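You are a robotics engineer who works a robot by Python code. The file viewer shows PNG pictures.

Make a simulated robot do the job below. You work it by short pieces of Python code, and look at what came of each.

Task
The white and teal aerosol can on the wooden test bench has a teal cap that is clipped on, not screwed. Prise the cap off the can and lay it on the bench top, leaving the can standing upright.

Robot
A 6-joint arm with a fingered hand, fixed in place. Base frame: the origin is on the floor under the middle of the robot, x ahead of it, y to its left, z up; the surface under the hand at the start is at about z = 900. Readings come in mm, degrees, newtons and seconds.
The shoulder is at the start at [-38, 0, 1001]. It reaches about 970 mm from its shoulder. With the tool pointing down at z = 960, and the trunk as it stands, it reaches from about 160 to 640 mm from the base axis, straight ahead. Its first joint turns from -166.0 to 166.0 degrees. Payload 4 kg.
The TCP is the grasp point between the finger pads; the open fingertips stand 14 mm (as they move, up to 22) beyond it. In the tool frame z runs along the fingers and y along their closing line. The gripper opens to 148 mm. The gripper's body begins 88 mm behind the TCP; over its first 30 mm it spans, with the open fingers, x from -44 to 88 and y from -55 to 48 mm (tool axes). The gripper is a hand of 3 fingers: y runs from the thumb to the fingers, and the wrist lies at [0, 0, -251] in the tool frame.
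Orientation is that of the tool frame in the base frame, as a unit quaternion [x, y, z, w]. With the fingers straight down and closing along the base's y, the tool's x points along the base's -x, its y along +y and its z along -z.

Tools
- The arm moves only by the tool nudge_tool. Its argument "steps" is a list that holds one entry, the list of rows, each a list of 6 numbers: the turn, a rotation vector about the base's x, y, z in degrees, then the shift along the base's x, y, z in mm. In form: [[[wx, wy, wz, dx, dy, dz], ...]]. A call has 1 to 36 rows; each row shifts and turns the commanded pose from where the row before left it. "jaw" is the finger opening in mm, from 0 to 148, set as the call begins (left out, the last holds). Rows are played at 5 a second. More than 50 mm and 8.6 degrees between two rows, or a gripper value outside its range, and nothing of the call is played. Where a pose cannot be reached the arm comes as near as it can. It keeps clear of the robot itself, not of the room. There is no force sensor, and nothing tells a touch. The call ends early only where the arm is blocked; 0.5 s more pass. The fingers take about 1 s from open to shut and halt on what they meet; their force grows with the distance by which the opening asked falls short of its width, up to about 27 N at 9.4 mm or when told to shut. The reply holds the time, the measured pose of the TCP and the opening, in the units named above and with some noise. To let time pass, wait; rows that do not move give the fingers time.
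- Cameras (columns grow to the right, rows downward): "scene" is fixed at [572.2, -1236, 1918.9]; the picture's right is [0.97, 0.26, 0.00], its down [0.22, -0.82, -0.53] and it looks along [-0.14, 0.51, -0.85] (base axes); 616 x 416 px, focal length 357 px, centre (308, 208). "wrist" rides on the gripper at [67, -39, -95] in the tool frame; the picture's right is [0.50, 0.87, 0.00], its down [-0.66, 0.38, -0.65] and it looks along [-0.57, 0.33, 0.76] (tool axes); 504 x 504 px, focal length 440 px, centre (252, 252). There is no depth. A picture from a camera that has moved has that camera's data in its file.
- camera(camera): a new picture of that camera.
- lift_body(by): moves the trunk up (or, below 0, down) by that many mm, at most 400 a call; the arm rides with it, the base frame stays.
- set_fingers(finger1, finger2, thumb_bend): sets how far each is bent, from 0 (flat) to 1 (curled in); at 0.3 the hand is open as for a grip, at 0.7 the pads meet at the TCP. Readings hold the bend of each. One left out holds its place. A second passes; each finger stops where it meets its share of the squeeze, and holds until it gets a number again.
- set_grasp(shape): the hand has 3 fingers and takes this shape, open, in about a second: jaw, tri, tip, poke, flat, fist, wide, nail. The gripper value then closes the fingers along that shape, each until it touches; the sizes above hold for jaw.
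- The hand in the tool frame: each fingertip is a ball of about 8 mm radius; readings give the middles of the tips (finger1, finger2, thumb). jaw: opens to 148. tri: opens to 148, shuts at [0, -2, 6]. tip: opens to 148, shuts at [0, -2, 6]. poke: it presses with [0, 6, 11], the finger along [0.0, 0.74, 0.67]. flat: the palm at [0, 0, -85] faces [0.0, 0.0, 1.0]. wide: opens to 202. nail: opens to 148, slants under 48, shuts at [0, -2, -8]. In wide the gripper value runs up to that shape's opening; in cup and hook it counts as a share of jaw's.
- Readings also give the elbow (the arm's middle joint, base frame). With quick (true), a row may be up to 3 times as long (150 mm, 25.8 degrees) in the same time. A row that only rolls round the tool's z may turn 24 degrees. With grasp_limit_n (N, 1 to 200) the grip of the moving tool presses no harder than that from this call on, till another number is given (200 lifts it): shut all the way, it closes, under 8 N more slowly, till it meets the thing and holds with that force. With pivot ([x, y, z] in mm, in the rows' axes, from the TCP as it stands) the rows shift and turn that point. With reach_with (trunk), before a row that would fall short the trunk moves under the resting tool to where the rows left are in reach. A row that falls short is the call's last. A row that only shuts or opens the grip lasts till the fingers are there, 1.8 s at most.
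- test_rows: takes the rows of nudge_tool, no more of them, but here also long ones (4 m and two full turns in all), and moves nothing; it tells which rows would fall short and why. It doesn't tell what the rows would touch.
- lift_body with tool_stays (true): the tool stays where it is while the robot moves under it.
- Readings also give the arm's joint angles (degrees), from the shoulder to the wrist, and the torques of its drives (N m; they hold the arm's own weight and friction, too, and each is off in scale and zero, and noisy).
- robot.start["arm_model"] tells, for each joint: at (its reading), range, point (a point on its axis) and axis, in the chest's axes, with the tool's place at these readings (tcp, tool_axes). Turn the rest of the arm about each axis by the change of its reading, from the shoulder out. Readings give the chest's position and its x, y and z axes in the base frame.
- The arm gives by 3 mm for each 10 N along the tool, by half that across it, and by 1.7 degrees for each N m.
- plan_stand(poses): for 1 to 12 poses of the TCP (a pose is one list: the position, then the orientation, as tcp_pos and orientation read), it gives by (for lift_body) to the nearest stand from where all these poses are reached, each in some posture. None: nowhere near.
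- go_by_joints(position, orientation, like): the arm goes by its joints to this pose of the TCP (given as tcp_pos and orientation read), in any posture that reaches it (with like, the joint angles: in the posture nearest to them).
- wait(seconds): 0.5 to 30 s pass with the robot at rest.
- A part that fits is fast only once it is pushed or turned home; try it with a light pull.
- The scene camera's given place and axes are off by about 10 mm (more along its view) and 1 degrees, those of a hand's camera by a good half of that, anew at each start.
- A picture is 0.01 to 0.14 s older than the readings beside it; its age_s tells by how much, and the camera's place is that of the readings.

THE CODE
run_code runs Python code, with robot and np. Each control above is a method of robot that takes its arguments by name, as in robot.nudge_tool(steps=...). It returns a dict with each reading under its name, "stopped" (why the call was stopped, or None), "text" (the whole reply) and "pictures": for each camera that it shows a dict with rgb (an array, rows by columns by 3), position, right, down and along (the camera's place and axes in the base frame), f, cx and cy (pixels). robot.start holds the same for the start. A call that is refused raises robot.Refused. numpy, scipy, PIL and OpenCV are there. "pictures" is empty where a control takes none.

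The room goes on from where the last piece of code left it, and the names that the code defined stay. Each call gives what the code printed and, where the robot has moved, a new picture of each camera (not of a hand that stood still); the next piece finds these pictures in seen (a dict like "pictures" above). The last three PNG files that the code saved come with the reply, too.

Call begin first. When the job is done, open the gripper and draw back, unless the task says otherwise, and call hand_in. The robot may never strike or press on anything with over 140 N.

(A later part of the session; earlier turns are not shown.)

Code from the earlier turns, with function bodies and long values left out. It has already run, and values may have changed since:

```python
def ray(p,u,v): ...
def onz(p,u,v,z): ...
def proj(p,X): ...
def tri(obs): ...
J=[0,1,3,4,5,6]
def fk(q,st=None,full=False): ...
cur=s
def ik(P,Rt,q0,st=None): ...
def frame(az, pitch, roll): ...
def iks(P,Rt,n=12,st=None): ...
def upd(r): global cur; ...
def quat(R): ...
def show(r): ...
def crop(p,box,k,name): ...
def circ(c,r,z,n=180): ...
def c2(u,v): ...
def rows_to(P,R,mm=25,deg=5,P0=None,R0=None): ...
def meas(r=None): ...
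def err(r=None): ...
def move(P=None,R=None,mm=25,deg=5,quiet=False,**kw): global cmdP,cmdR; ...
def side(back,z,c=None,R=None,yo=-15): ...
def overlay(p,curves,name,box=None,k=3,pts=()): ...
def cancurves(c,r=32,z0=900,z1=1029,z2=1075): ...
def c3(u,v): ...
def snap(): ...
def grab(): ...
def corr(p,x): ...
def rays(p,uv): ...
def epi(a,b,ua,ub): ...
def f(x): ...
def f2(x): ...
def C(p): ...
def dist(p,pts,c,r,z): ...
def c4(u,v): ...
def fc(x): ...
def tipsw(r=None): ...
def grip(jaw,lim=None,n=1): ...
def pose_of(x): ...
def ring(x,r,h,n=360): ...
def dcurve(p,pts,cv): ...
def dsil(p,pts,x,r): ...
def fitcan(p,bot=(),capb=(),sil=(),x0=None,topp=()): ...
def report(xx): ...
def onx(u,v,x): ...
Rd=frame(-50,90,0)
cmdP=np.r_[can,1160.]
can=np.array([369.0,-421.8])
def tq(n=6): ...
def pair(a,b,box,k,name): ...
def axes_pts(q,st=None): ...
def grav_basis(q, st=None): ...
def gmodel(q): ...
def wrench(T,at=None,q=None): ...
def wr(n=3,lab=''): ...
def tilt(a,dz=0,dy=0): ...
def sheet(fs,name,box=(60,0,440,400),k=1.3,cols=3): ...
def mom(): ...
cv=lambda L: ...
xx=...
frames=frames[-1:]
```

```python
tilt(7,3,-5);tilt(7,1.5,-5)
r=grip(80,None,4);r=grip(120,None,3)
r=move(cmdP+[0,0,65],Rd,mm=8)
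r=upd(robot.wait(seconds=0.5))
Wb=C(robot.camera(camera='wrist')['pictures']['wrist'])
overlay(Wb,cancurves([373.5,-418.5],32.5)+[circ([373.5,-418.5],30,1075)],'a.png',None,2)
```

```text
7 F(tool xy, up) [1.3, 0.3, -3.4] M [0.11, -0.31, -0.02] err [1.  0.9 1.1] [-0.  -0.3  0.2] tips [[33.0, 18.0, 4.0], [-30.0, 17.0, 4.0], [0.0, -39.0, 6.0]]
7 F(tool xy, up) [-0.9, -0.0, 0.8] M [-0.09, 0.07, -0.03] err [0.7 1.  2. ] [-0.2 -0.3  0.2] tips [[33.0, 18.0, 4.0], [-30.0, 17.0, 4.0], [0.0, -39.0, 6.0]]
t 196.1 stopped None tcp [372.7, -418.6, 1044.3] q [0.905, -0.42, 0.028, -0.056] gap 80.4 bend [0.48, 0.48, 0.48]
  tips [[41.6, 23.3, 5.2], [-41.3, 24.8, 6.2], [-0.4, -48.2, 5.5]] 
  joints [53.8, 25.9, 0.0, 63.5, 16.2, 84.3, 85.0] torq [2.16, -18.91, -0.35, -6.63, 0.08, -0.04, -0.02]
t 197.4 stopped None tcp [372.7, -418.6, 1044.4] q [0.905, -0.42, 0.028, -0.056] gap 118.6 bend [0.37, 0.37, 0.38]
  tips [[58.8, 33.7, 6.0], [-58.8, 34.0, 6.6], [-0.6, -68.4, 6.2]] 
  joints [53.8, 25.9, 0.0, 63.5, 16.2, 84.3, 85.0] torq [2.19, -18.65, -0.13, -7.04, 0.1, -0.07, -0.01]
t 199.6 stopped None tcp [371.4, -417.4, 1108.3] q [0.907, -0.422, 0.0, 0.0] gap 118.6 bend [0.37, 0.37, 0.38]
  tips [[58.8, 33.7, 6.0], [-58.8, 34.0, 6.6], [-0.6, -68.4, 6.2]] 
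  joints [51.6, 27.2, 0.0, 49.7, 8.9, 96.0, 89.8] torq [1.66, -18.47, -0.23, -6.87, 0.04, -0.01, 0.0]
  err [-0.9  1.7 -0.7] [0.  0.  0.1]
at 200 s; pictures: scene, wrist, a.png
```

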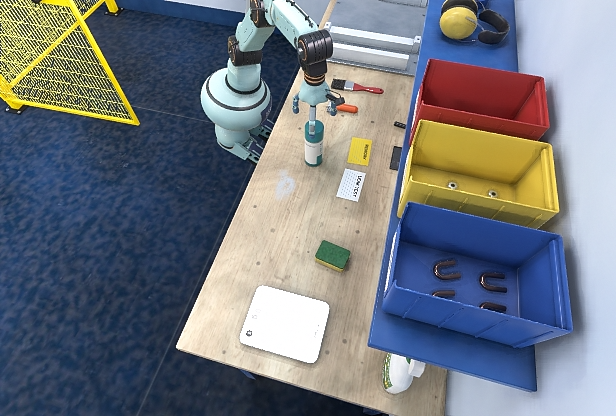

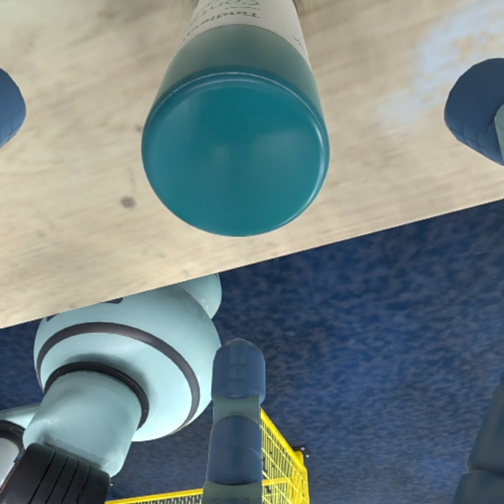

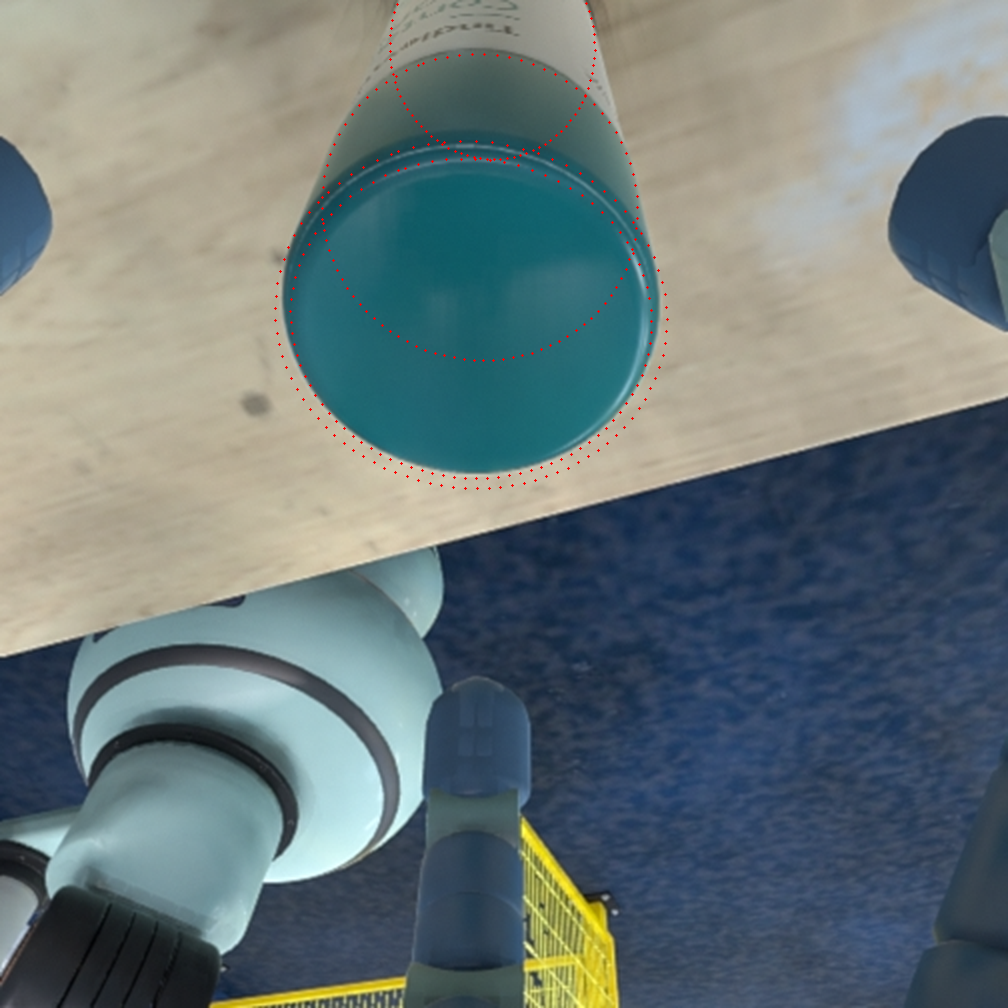

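```python
can=np.array([374.5,-418.])
r=move(np.r_[can,1150],mm=15,quiet=True)
Rv=frame(-110,90,0)
for P,R in (([380,-200,1180],frame(-70,90,0)),([400,20,1180],Rv)):
    print(ik(np.array(P,float),R,cur['joint angles']))
    t=robot.test_rows(steps=[rows_to(P,R,25,5)])['text'];print(t)
    if 'every row' in t: r=move(P,R,25,5)
r=upd(robot.wait(seconds=0.5))
Wf1=C(robot.camera(camera='wrist')['pictures']['wrist']);crop(Wf1,(0,0,504,504),2.5,'a.png')
```

```text
(array([ 31.6,   3.2,   0. ,  70.9,   5.9,  96.2, 129.5]), np.float64(3.4504293770410196e-13))
every row is in reach
fingertips at the last pose, as now bent (base frame): [[367.0, -266.0, 1173.0], [327.0, -156.0, 1174.0], [443.0, -176.0, 1173.0]]
t 203.3 stopped None tcp [376.9, -199.1, 1180.6] q [0.82, -0.572, 0.0, 0.003] gap 118.6 bend [0.37, 0.37, 0.38]
  tips [[58.8, 33.7, 6.0], [-58.8, 34.0, 6.6], [-0.6, -68.4, 6.2]] 
  joints [31.4, 3.1, 0.0, 70.9, 5.5, 96.4, 129.5] torq [0.69, -12.16, -0.5, -7.02, 0.04, -0.03, -0.02]
  err [-3.1  0.9  0.6] [-0.3  0.2  0.2]
(array([ 14.4,  -7. ,   0. ,  85.1,  13.4,  89.2, 172. ]), np.float64(106.82487752449272))
would fall short: row 6, 7, 8, 9 (row 6: joint 6 at its end (1 is at the shoulder); short by 15.0 mm and 3.0 degrees; another posture of the arm reaches the last pose; with reach_with the robot looks for a place from which the rows are in reach)
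fingertips at the last pose, as now bent (base frame): [[347.0, -24.0, 1173.0], [387.0, 87.0, 1174.0], [463.0, -3.0, 1173.0]]
at 204 s; pictures: scene, wrist, a.png
```

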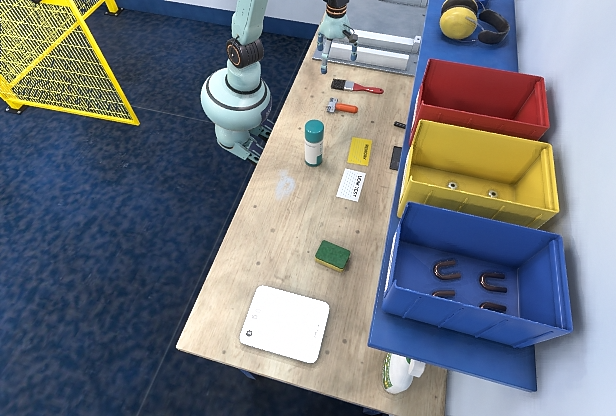

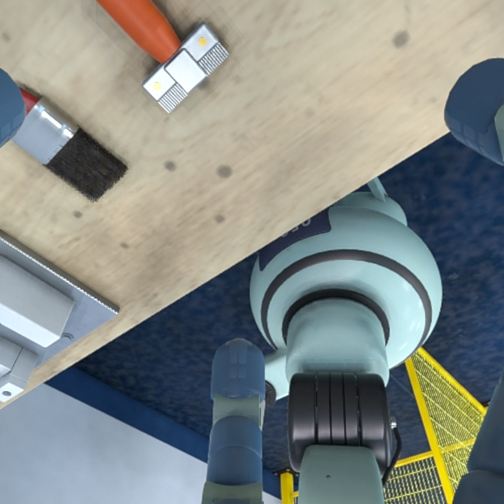

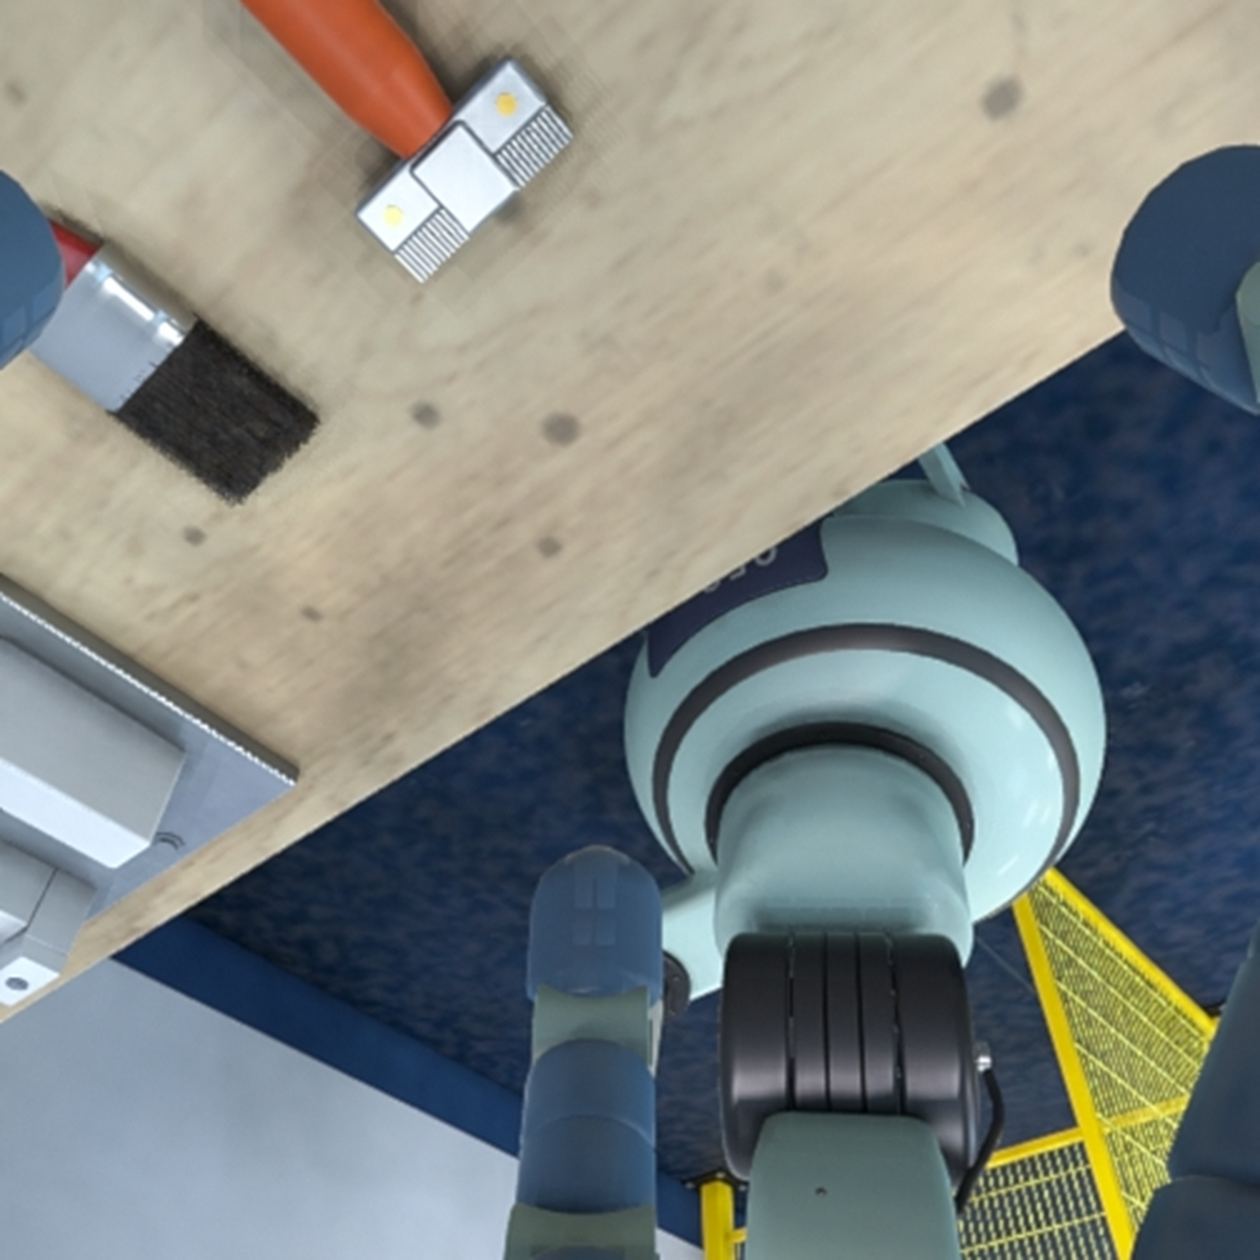

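```python
fv=[]
for P,R in (([400,20,1230],frame(0,65,10)),([400,200,1250],frame(25,55,30)),([380,330,1250],frame(38,55,30))):
    t=robot.test_rows(steps=[rows_to(P,R,25,5)])['text'];print(t.split('\n')[0])
    if 'every row' in t:
        r=move(P,R,25,5);robot.wait(seconds=0.5);fv.append(C(robot.camera(camera='wrist')['pictures']['wrist']))
for p,n in zip(fv,'abc'): crop(p,(0,0,504,504),2.4,n+'.png')
```

```text
every row is in reach
t 206.8 stopped None tcp [397.6, 20.2, 1229.5] q [0.973, -0.085, 0.214, -0.015] gap 118.6 bend [0.37, 0.37, 0.38]
  tips [[58.8, 33.7, 6.0], [-58.8, 34.0, 6.6], [-0.6, -68.4, 6.2]] 
  joints [-5.4, -18.1, 0.0, 89.9, -3.7, 72.3, 105.4] torq [-0.43, -6.37, -0.55, -6.89, -0.03, -0.57, 0.04]
  err [-2.4  0.2 -0.5] [-0.4  0.2 -0.1]
every row is in reach
t 209.4 stopped None tcp [399.9, 199.2, 1248.4] q [0.953, -0.045, 0.266, -0.137] gap 118.6 bend [0.37, 0.37, 0.38]
  tips [[58.8, 33.7, 6.0], [-58.8, 34.0, 6.6], [-0.6, -68.4, 6.2]] 
  joints [-33.8, -16.0, 0.0, 89.4, -11.5, 62.6, 128.7] torq [-0.83, -6.93, -0.54, -7.3, -0.08, -0.74, 0.04]
  err [-0.1 -0.8 -1.6] [-0.1  0.1 -0.4]
every row is in reach
t 211.5 stopped None tcp [378.4, 330.8, 1248.2] q [0.953, 0.066, 0.248, -0.164] gap 118.6 bend [0.37, 0.37, 0.38]
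  tips [[58.8, 33.7, 6.0], [-58.8, 34.0, 6.6], [-0.6, -68.4, 6.2]] 
  joints [-49.7, -6.0, 0.0, 80.7, -15.2, 63.9, 131.1] torq [-1.37, -8.86, -0.3, -7.04, -0.07, -0.69, 0.02]
  err [-1.6  0.8 -1.8] [-0.5  0.2 -0.2]
at 212 s; pictures: scene, wrist, a.png, b.png, c.png
```

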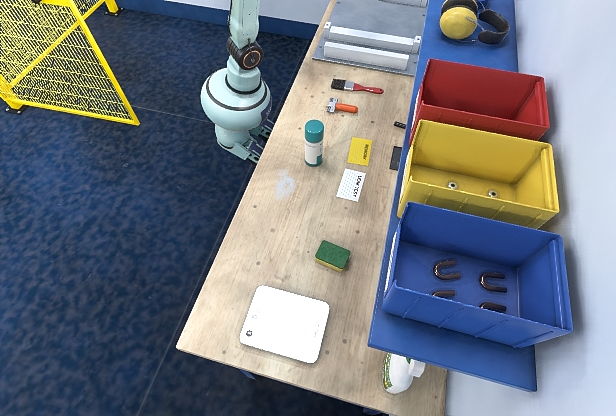

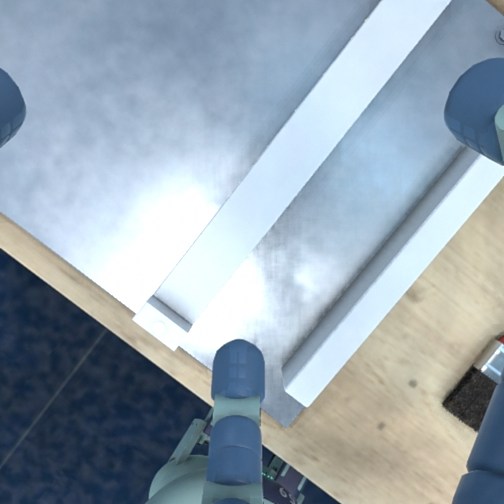

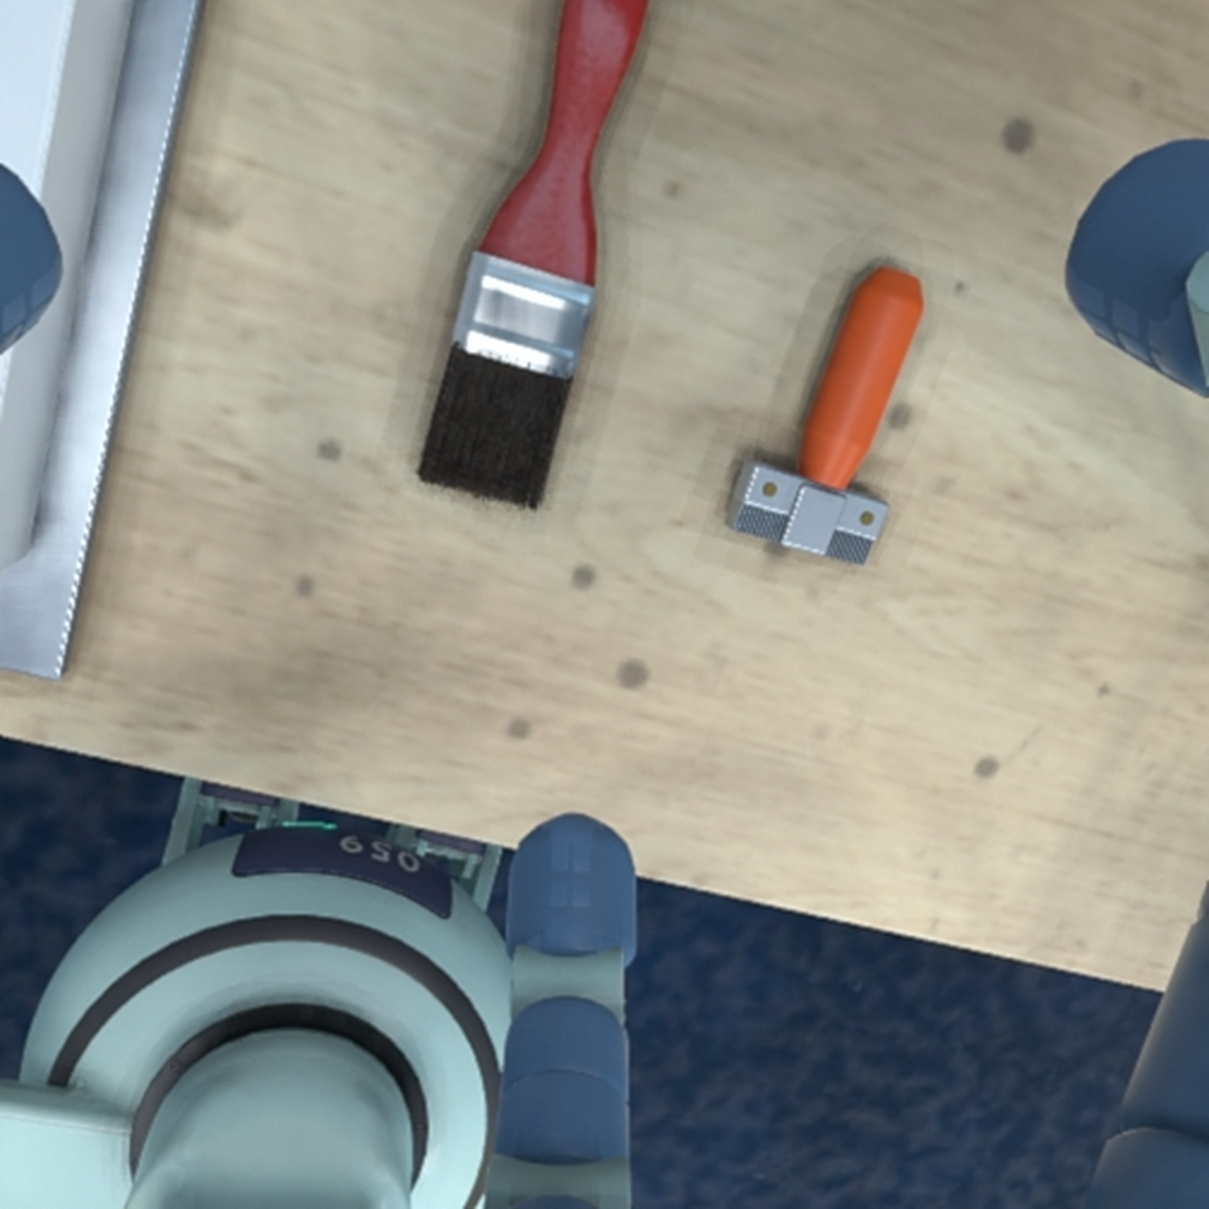

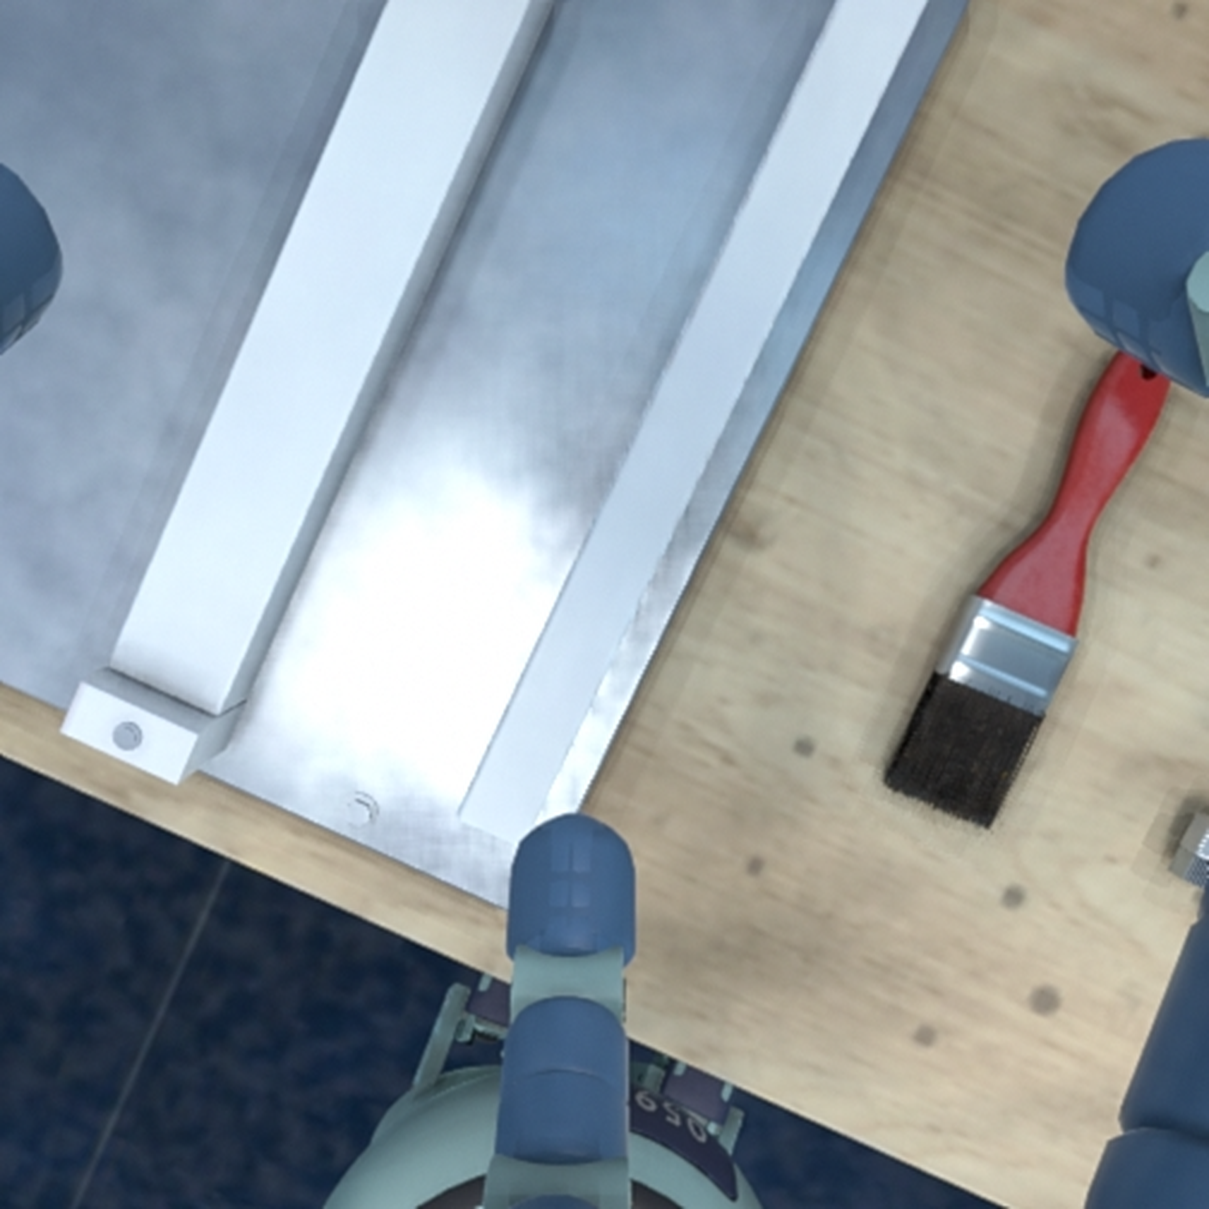

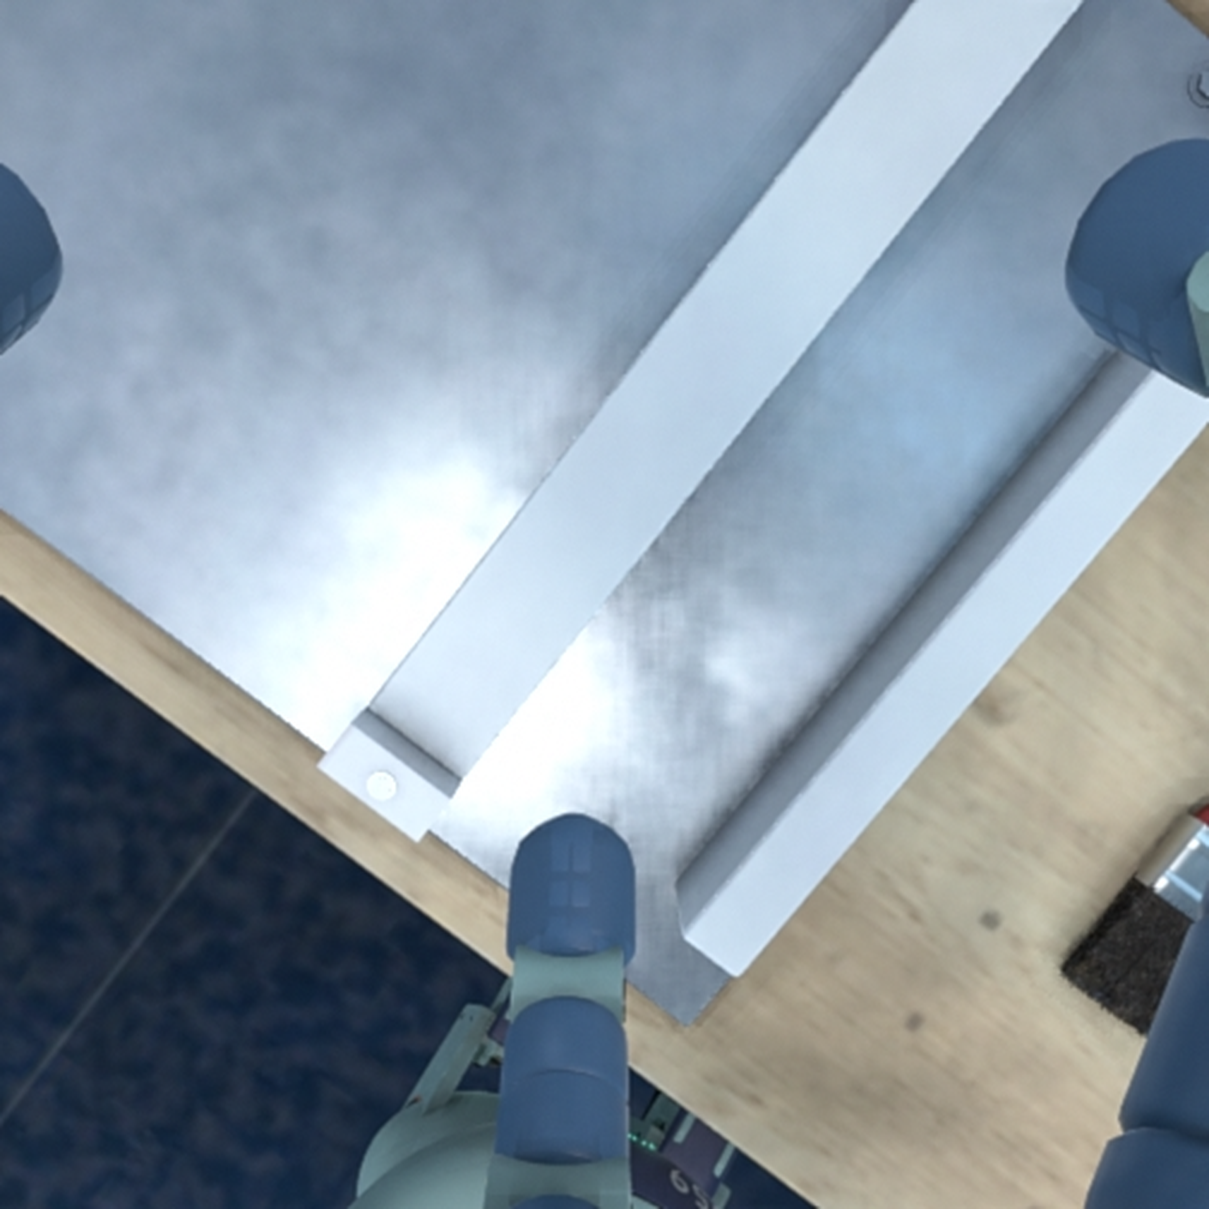

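```python
k=2.4
def T(*o): 
    X,e=tri([(p,u/k,v/k) for p,u,v in o]);return X.round(1),np.round(e,1)
print('fence top corner far ',T((fv[1],458,817),(fv[2],683,937)))
print('block top',T((fv[1],62,732),(fv[2],319,766)),T((fv[1],178,783),(fv[2],420,841)))
print('bar top',T((fv[1],108,668),(fv[2],369,707)),T((fv[1],218,714),(fv[2],462,779)))
print('plate corner',T((fv[0],60,680),(fv[2],690,1025)),T((fv[0],60,680),(Wf1,293*k/2.5,785*k/2.5)))
print('fence near top',T((fv[2],737,976),(Wf1,112*k/2.5,867*k/2.5)))
for z in (905,908,912):print('fence foot far',onz(fv[2],677/k,885/k,z),onz(fv[2],1110/k,350/k,z),'bar foot',onz(fv[1],250/k,695/k,z),onz(fv[1],553/k,5/k,z))
```

```text
fence top corner far  (array([266.4, 199.6, 968.8]), array([0.8, 0.8]))
block top (array([229.9, 355.2, 965.3]), array([1.4, 1.4])) (array([231. , 305.4, 966.5]), array([1.3, 1.3]))
bar top (array([255.5, 354.8, 948.2]), array([1.7, 1.7])) (array([256.1, 306.7, 947.8]), array([0.7, 0.7]))
plate corner (array([216.1, 150.3, 909.3]), array([2., 2.])) (array([217.7, 149.2, 913.4]), array([1.7, 1.4]))
fence near top (array([273.8, 178.6, 982.5]), array([1.9, 1.6]))
fence foot far [265.6 196.4 905. ] [569.3 200.7 905. ] bar foot [254.5 307.7 905. ] [580.1 309.1 905. ]
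fence foot far [266.4 197.3 908. ] [568.1 201.6 908. ] bar foot [255.4 307.  908. ] [578.9 308.4 908. ]
fence foot far [267.4 198.5 912. ] [566.6 202.7 912. ] bar foot [256.7 306.1 912. ] [577.5 307.4 912. ]
at 212 s; pictures: none, as the robot has not moved
```

```python
Rn=frame(180,90,0);print(Rn.round(2))
for P,R in (([380,150,1200],frame(45,90,0)),([380,0,1180],frame(100,90,0)),([375,-200,1170],frame(150,90,0)),(np.r_[can,1150],Rn)):
    t=robot.test_rows(steps=[rows_to(P,R,25,6)])['text'];print(t.split('\n')[0])
    if 'every row' not in t: break
    r=move(P,R,25,6,quiet=True);print(r['joint angles'])
else:
    r=move(np.r_[can,1110],mm=10);robot.wait(seconds=0.5)
    Wb=C(robot.camera(camera='wrist')['pictures']['wrist'])
    overlay(Wb,cancurves(can,32.5)+[circ(can,30,1075)],'a.png',None,2)
```

```text
[[-1.  0. -0.]
 [ 0.  1.  0.]
 [ 0.  0. -1.]]
every row is in reach
[-25.4, 0.0, 0.0, 71.4, -5.1, 98.2, 69.3]
every row is in reach
[0.3, -5.6, 0.0, 80.7, 0.0, 93.6, -10.4]
every row is in reach
[32.1, 2.0, 0.0, 74.3, 6.3, 94.0, -91.3]
every row is in reach
[52.3, 31.6, 0.0, 34.9, 9.5, 106.7, -139.3]
t 222.3 stopped None tcp [371.7, -417.8, 1108.9] q [-0.001, 1.0, 0.002, -0.001] gap 118.6 bend [0.37, 0.37, 0.38]
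  tips [[58.8, 33.7, 6.0], [-58.8, 34.0, 6.6], [-0.6, -68.4, 6.2]] 
  joints [51.5, 27.5, 0.0, 49.0, 9.0, 96.6, -140.1] torq [1.75, -18.77, -0.67, -6.76, -0.08, -0.18, 0.06]
  err [-2.8  0.2 -1.1] [0.2 0.1 0.1]
at 223 s; pictures: scene, wrist, a.png
```

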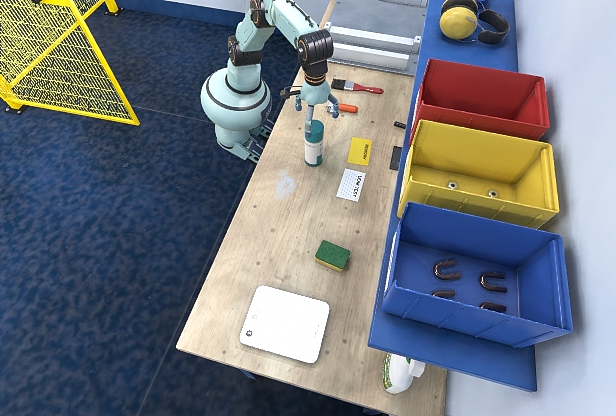

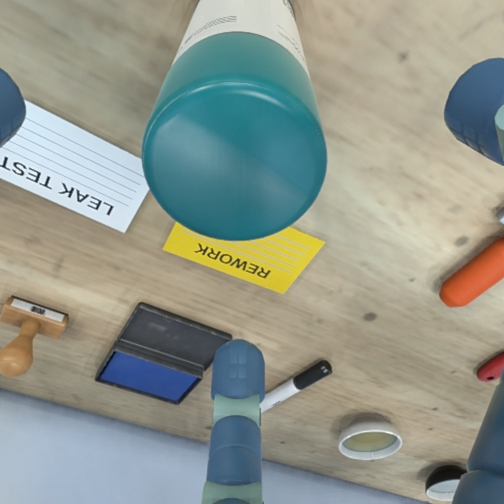

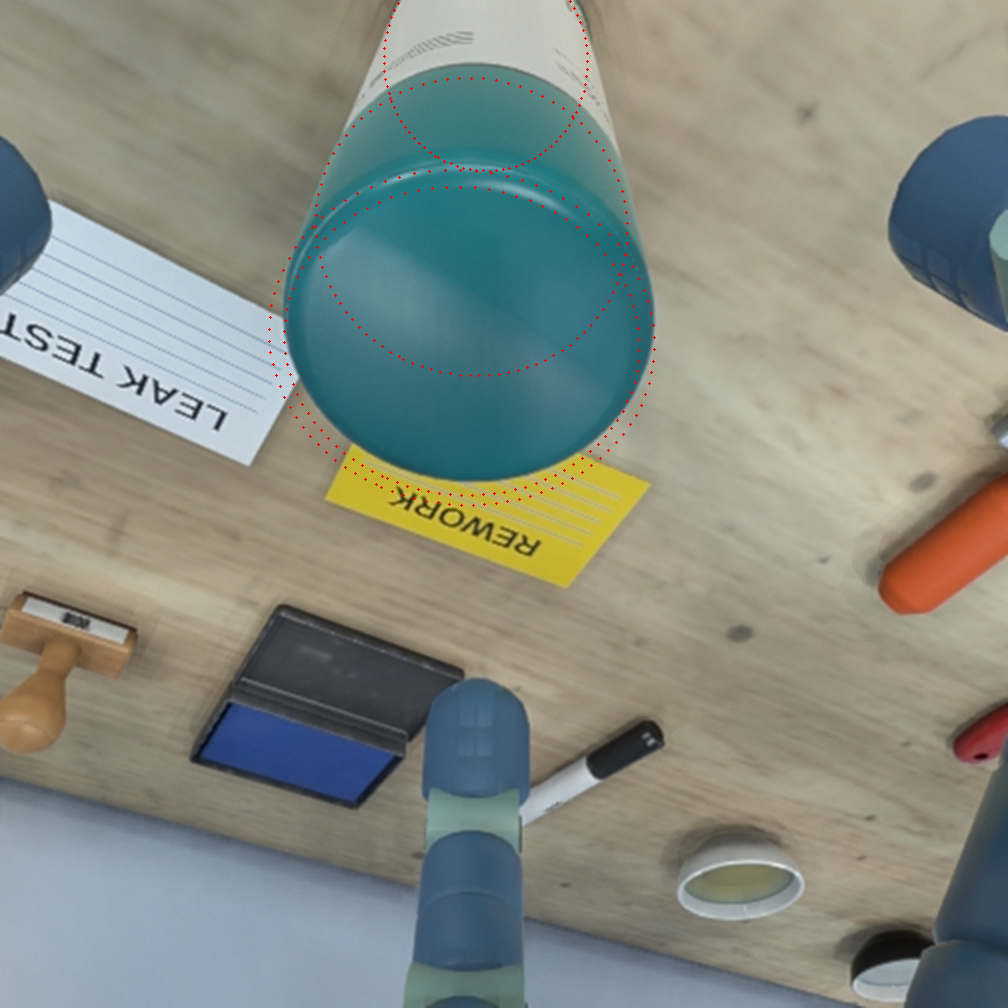

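```python
can=np.array([372.8,-418.2])
r=move(np.r_[can,1046],mm=8,jaw=100)
r=move(cmdP-np.r_[err()[0][:2],0]*0.8,mm=2,quiet=True)
r=grip(76,200,3);r=grip(0,200,3)
zgrip=cur['tcp_pos'][2]
r=move(cmdP+[0,0,15],mm=3,quiet=True)
r=move(cmdP+[0,0,85],mm=10)
print(robot.test_rows(steps=[rows_to([400,252,1146],Rn,25)])['text'])
```

```text
t 225.0 stopped None tcp [370.2, -416.6, 1043.9] q [-0.001, 1.0, 0.002, -0.001] gap 100.3 bend [0.43, 0.43, 0.43]
  tips [[50.9, 28.8, 6.4], [-50.4, 28.8, 5.9], [-0.6, -58.9, 5.7]] 
  joints [50.6, 25.7, 0.0, 62.6, 8.9, 84.9, -141.1] torq [1.54, -19.27, -0.39, -7.22, -0.09, -0.11, 0.03]
  err [-2.6  1.6 -2.1] [0.2 0.1 0.1]
t 227.5 stopped None tcp [372.4, -417.9, 1044.5] q [-0.001, 1.0, 0.002, -0.001] gap 77.2 bend [0.49, 0.49, 0.49]
  tips [[39.8, 23.4, 6.4], [-40.2, 23.0, 6.0], [0.3, -45.7, 6.9]] 
  joints [50.5, 26.1, 0.0, 62.0, 8.9, 85.0, -140.9] torq [1.81, -19.14, 0.03, -6.92, 0.0, -0.09, 0.04]
t 229.8 stopped None tcp [372.7, -418.0, 1045.2] q [-0.001, 1.0, 0.002, -0.001] gap 58.7 bend [0.54, 0.54, 0.54]
  tips [[31.6, 18.8, 5.7], [-32.5, 18.9, 6.6], [0.3, -36.4, 4.0]] 
  joints [50.5, 26.2, 0.0, 61.7, 8.8, 85.2, -140.9] torq [2.51, -20.84, -0.29, -7.41, -0.09, -0.07, 0.02]
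t 234.3 stopped None tcp [373.8, -417.8, 1144.4] q [-0.001, 1.0, 0.002, -0.001] gap 58.7 bend [0.54, 0.54, 0.54]
  tips [[31.6, 18.8, 5.7], [-32.5, 18.9, 6.6], [0.3, -36.4, 4.0]] 
  joints [52.1, 31.2, 0.0, 36.5, 9.3, 105.5, -139.2] torq [2.22, -21.95, -0.44, -7.07, -0.1, -0.1, -0.04]
  err [-1.1  1.7 -1.6] [0.2 0.1 0.1]
every row is in reach
fingertips at the last pose, as now bent (base frame): [[365.0, 273.0, 1138.0], [430.0, 273.0, 1139.0], [397.0, 218.0, 1139.0]]
at 234 s; pictures: scene, wrist
```

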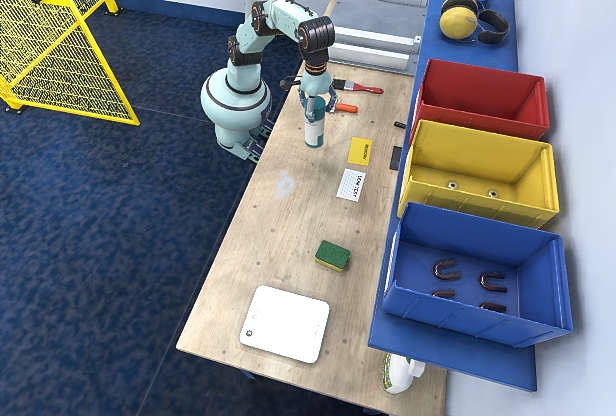

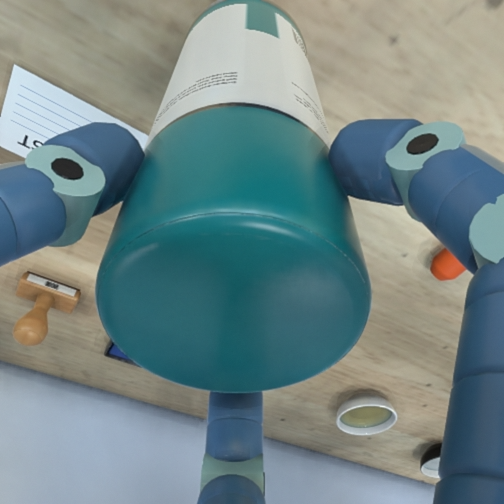

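```python
r=move([385,-300,1165],mm=15,quiet=True)
r=move([400,60,1165],mm=20,quiet=True);robot.wait(seconds=0.5);Wg=C(robot.camera(camera='wrist')['pictures']['wrist'])
r=move([400,252,1165],mm=15);robot.wait(seconds=0.5);Wh=C(robot.camera(camera='wrist')['pictures']['wrist'])
def line(a,b,n=200): return np.linspace(a,b,n)
def fixt(zf=969): return [line([266,200,zf],[640,200,zf]),line([266,175,zf],[640,175,zf]),line([266,200,910],[640,200,910]),line([256,307,948],[640,307,948]),line([256,307,910],[640,307,910]),line([216,150,910],[660,150,910])]
overlay(Wg,fixt(),'a.png',None,2.2);overlay(Wh,fixt(),'b.png',None,2.2)
```

```text
t 244.2 stopped None tcp [398.6, 254.3, 1163.1] q [-0.001, 1.0, 0.002, -0.001] gap 58.6 bend [0.54, 0.54, 0.54]
  tips [[31.6, 18.8, 5.7], [-33.3, 20.1, 6.6], [0.6, -36.2, 5.2]] 
  joints [-36.1, 10.7, 0.0, 63.6, -6.4, 96.4, -55.3] torq [-1.66, -16.89, -0.49, -7.43, 0.0, -0.18, 0.03]
  err [-1.4  2.3 -1.9] [0.2 0.1 0.1]
at 245 s; pictures: scene, wrist, a.png, b.png
```

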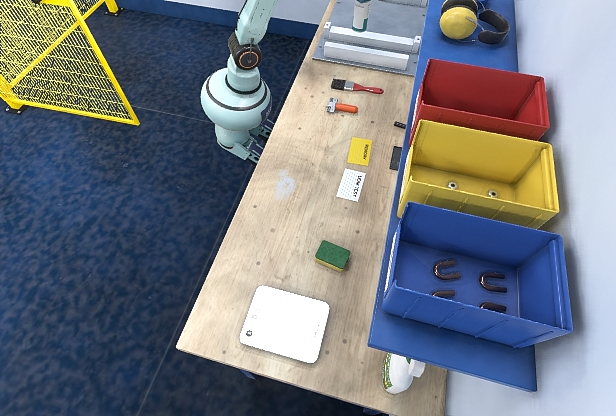

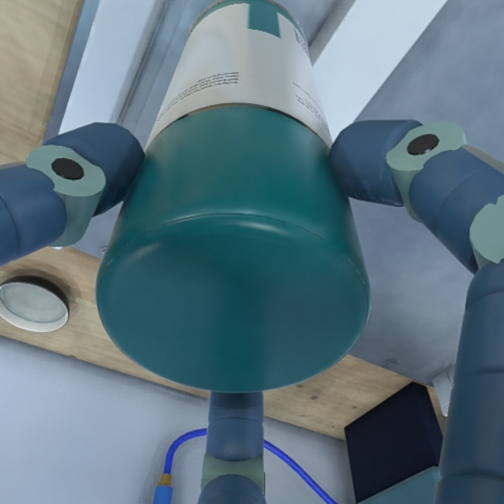

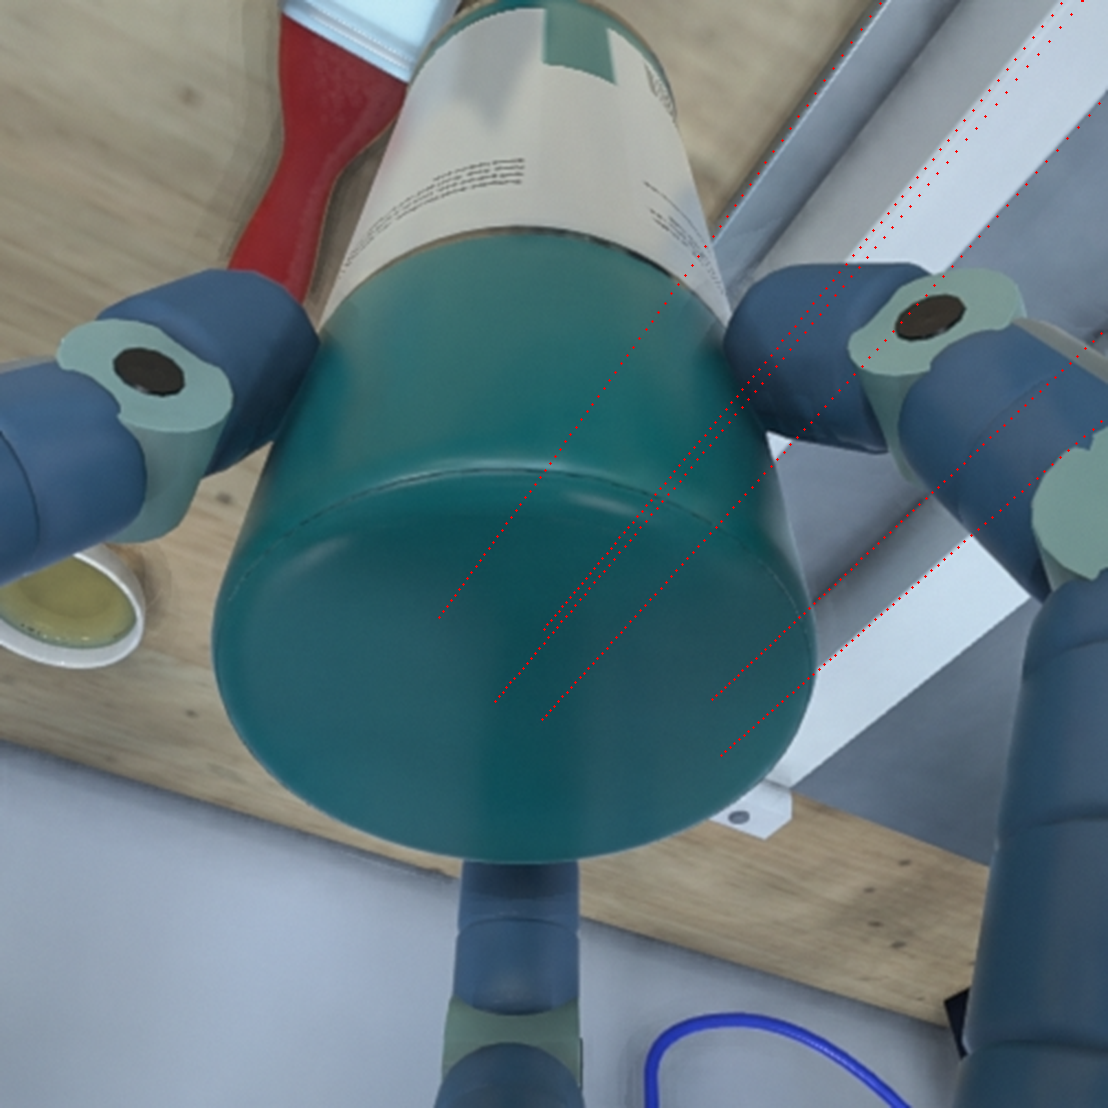

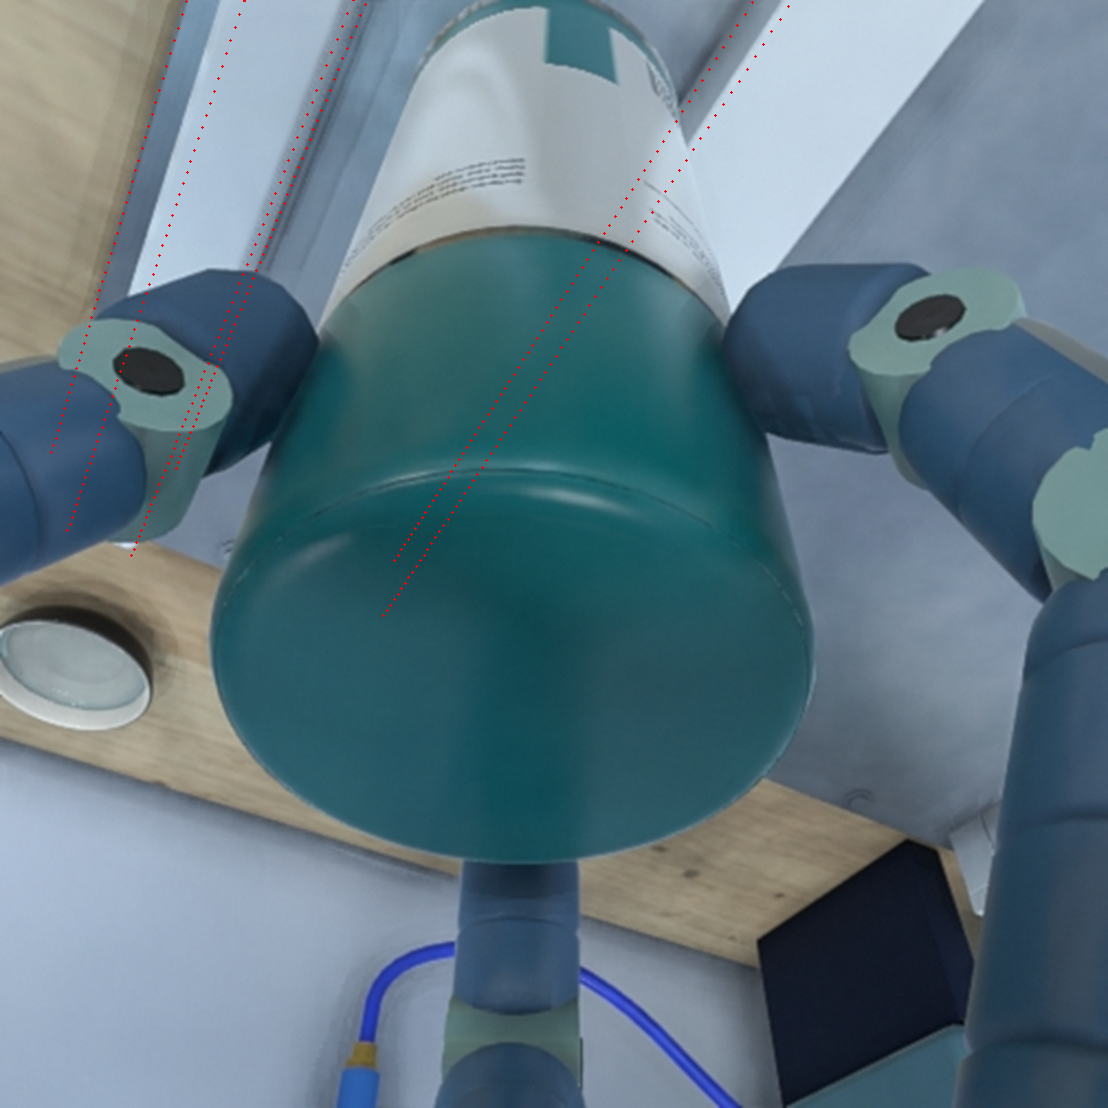

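```python
r=move([400,250,1075],mm=10)
Th=tq(8);bias=Th[J]-gmodel(cur['joint angles']);e0=err()
def wb(n=2,lab=''):
    w=wrench(tq(n));e=err()
    print(lab,'F',w[:3].round(1).tolist(),'M',w[3:].round(2).tolist(),'dP',(e[0]-e0[0]).round(1).tolist(),'dR',(e[1]-e0[1]).round(1).tolist(),'tips',np.round(cur['fingertips']).astype(int).tolist())
    return w
for z in (1064,1060,1058,1056,1054,1052,1050):
    move([400,250,z],mm=2,quiet=True);w=wb(2,z)
    if w[2]>3.5: break
```

```text
t 247.0 stopped None tcp [398.9, 251.1, 1074.7] q [-0.001, 1.0, 0.002, -0.001] gap 58.6 bend [0.54, 0.54, 0.54]
  tips [[31.6, 18.8, 5.7], [-33.3, 20.1, 6.6], [0.6, -36.2, 5.2]] 
  joints [-34.4, 9.1, 0.0, 80.6, -6.2, 80.9, -55.2] torq [-2.6, -16.18, -0.31, -8.07, -0.1, -0.02, 0.08]
  err [-1.1  1.1 -0.3] [0.2 0.1 0.1]
1064 F [1.4, 0.8, 0.6] M [-0.21, 0.35, -0.02] dP [-0.9, -0.6, -2.9] dR [0.0, 0.0, 0.0] tips [[32, 20, 5], [-33, 20, 7], [1, -36, 5]]
1060 F [-0.1, -0.3, -0.0] M [0.12, -0.02, -0.0] dP [-0.7, -0.7, -1.9] dR [0.0, 0.0, 0.0] tips [[32, 20, 5], [-33, 20, 7], [1, -36, 5]]
1058 F [-0.7, -0.1, 0.2] M [-0.0, -0.14, -0.0] dP [-1.0, 0.4, -1.5] dR [0.0, 0.0, 0.0] tips [[32, 20, 5], [-33, 20, 7], [1, -36, 5]]
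1056 F [0.4, 0.0, 3.1] M [-0.04, 0.26, -0.04] dP [-1.0, 0.4, 0.3] dR [0.0, 0.0, 0.0] tips [[32, 20, 5], [-33, 20, 7], [1, -36, 5]]
1054 F [-1.3, -0.8, 7.2] M [0.21, -0.1, 0.01] dP [-0.7, 0.1, 0.7] dR [0.1, -0.2, 0.1] tips [[32, 20, 5], [-33, 20, 7], [0, -35, 6]]
at 260 s; pictures: scene, wrist
```

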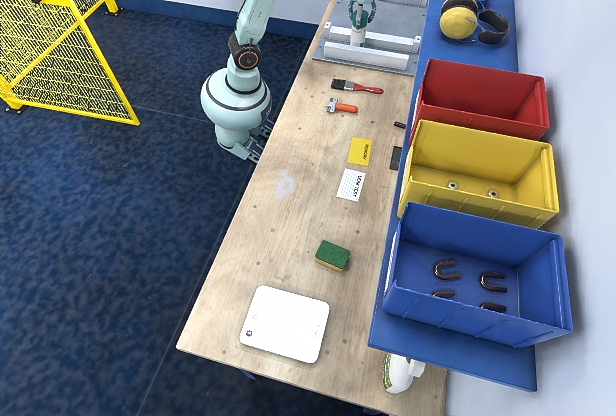

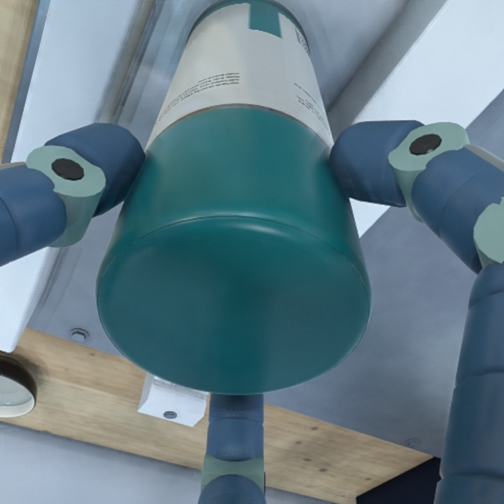

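```python
move([400,250,1060],mm=2,quiet=True)
for y in (242,238,235,232,229,226,223):
    move([400,y,1060],mm=2,quiet=True);w=wb(2,y)
    if w[1]>2.5: break
crop(robot.camera(camera='scene')['pictures']['scene'],(310,0,420,80),10,'b.png')
```

```text
242 F [1.5, -0.2, 1.0] M [0.07, 0.45, 0.01] dP [-0.2, -0.3, -0.7] dR [0.1, -0.1, -0.0] tips [[32, 20, 5], [-33, 20, 7], [0, -35, 6]]
238 F [0.4, -0.5, 0.1] M [0.14, 0.15, 0.03] dP [0.8, -0.4, -1.9] dR [0.1, -0.1, -0.0] tips [[32, 20, 5], [-33, 20, 7], [0, -35, 6]]
235 F [0.3, -0.7, 0.6] M [0.18, 0.12, -0.0] dP [0.4, 0.2, -1.6] dR [0.1, -0.1, -0.0] tips [[32, 20, 5], [-33, 20, 7], [0, -35, 6]]
232 F [0.0, 0.5, 0.2] M [-0.15, 0.01, 0.02] dP [-0.4, -0.3, -0.3] dR [0.1, -0.1, -0.0] tips [[32, 20, 5], [-33, 20, 7], [0, -35, 6]]
229 F [0.5, 0.9, 0.6] M [-0.02, 0.11, -0.01] dP [-0.2, 0.8, -1.7] dR [0.2, -0.0, -0.0] tips [[32, 19, 5], [-33, 20, 7], [0, -35, 6]]
226 F [1.3, 2.7, 0.9] M [0.19, 0.28, -0.03] dP [-1.0, 1.1, -0.5] dR [0.5, -0.1, -0.0] tips [[32, 20, 5], [-33, 20, 7], [0, -35, 6]]
at 271 s; pictures: scene, wrist, b.png
```

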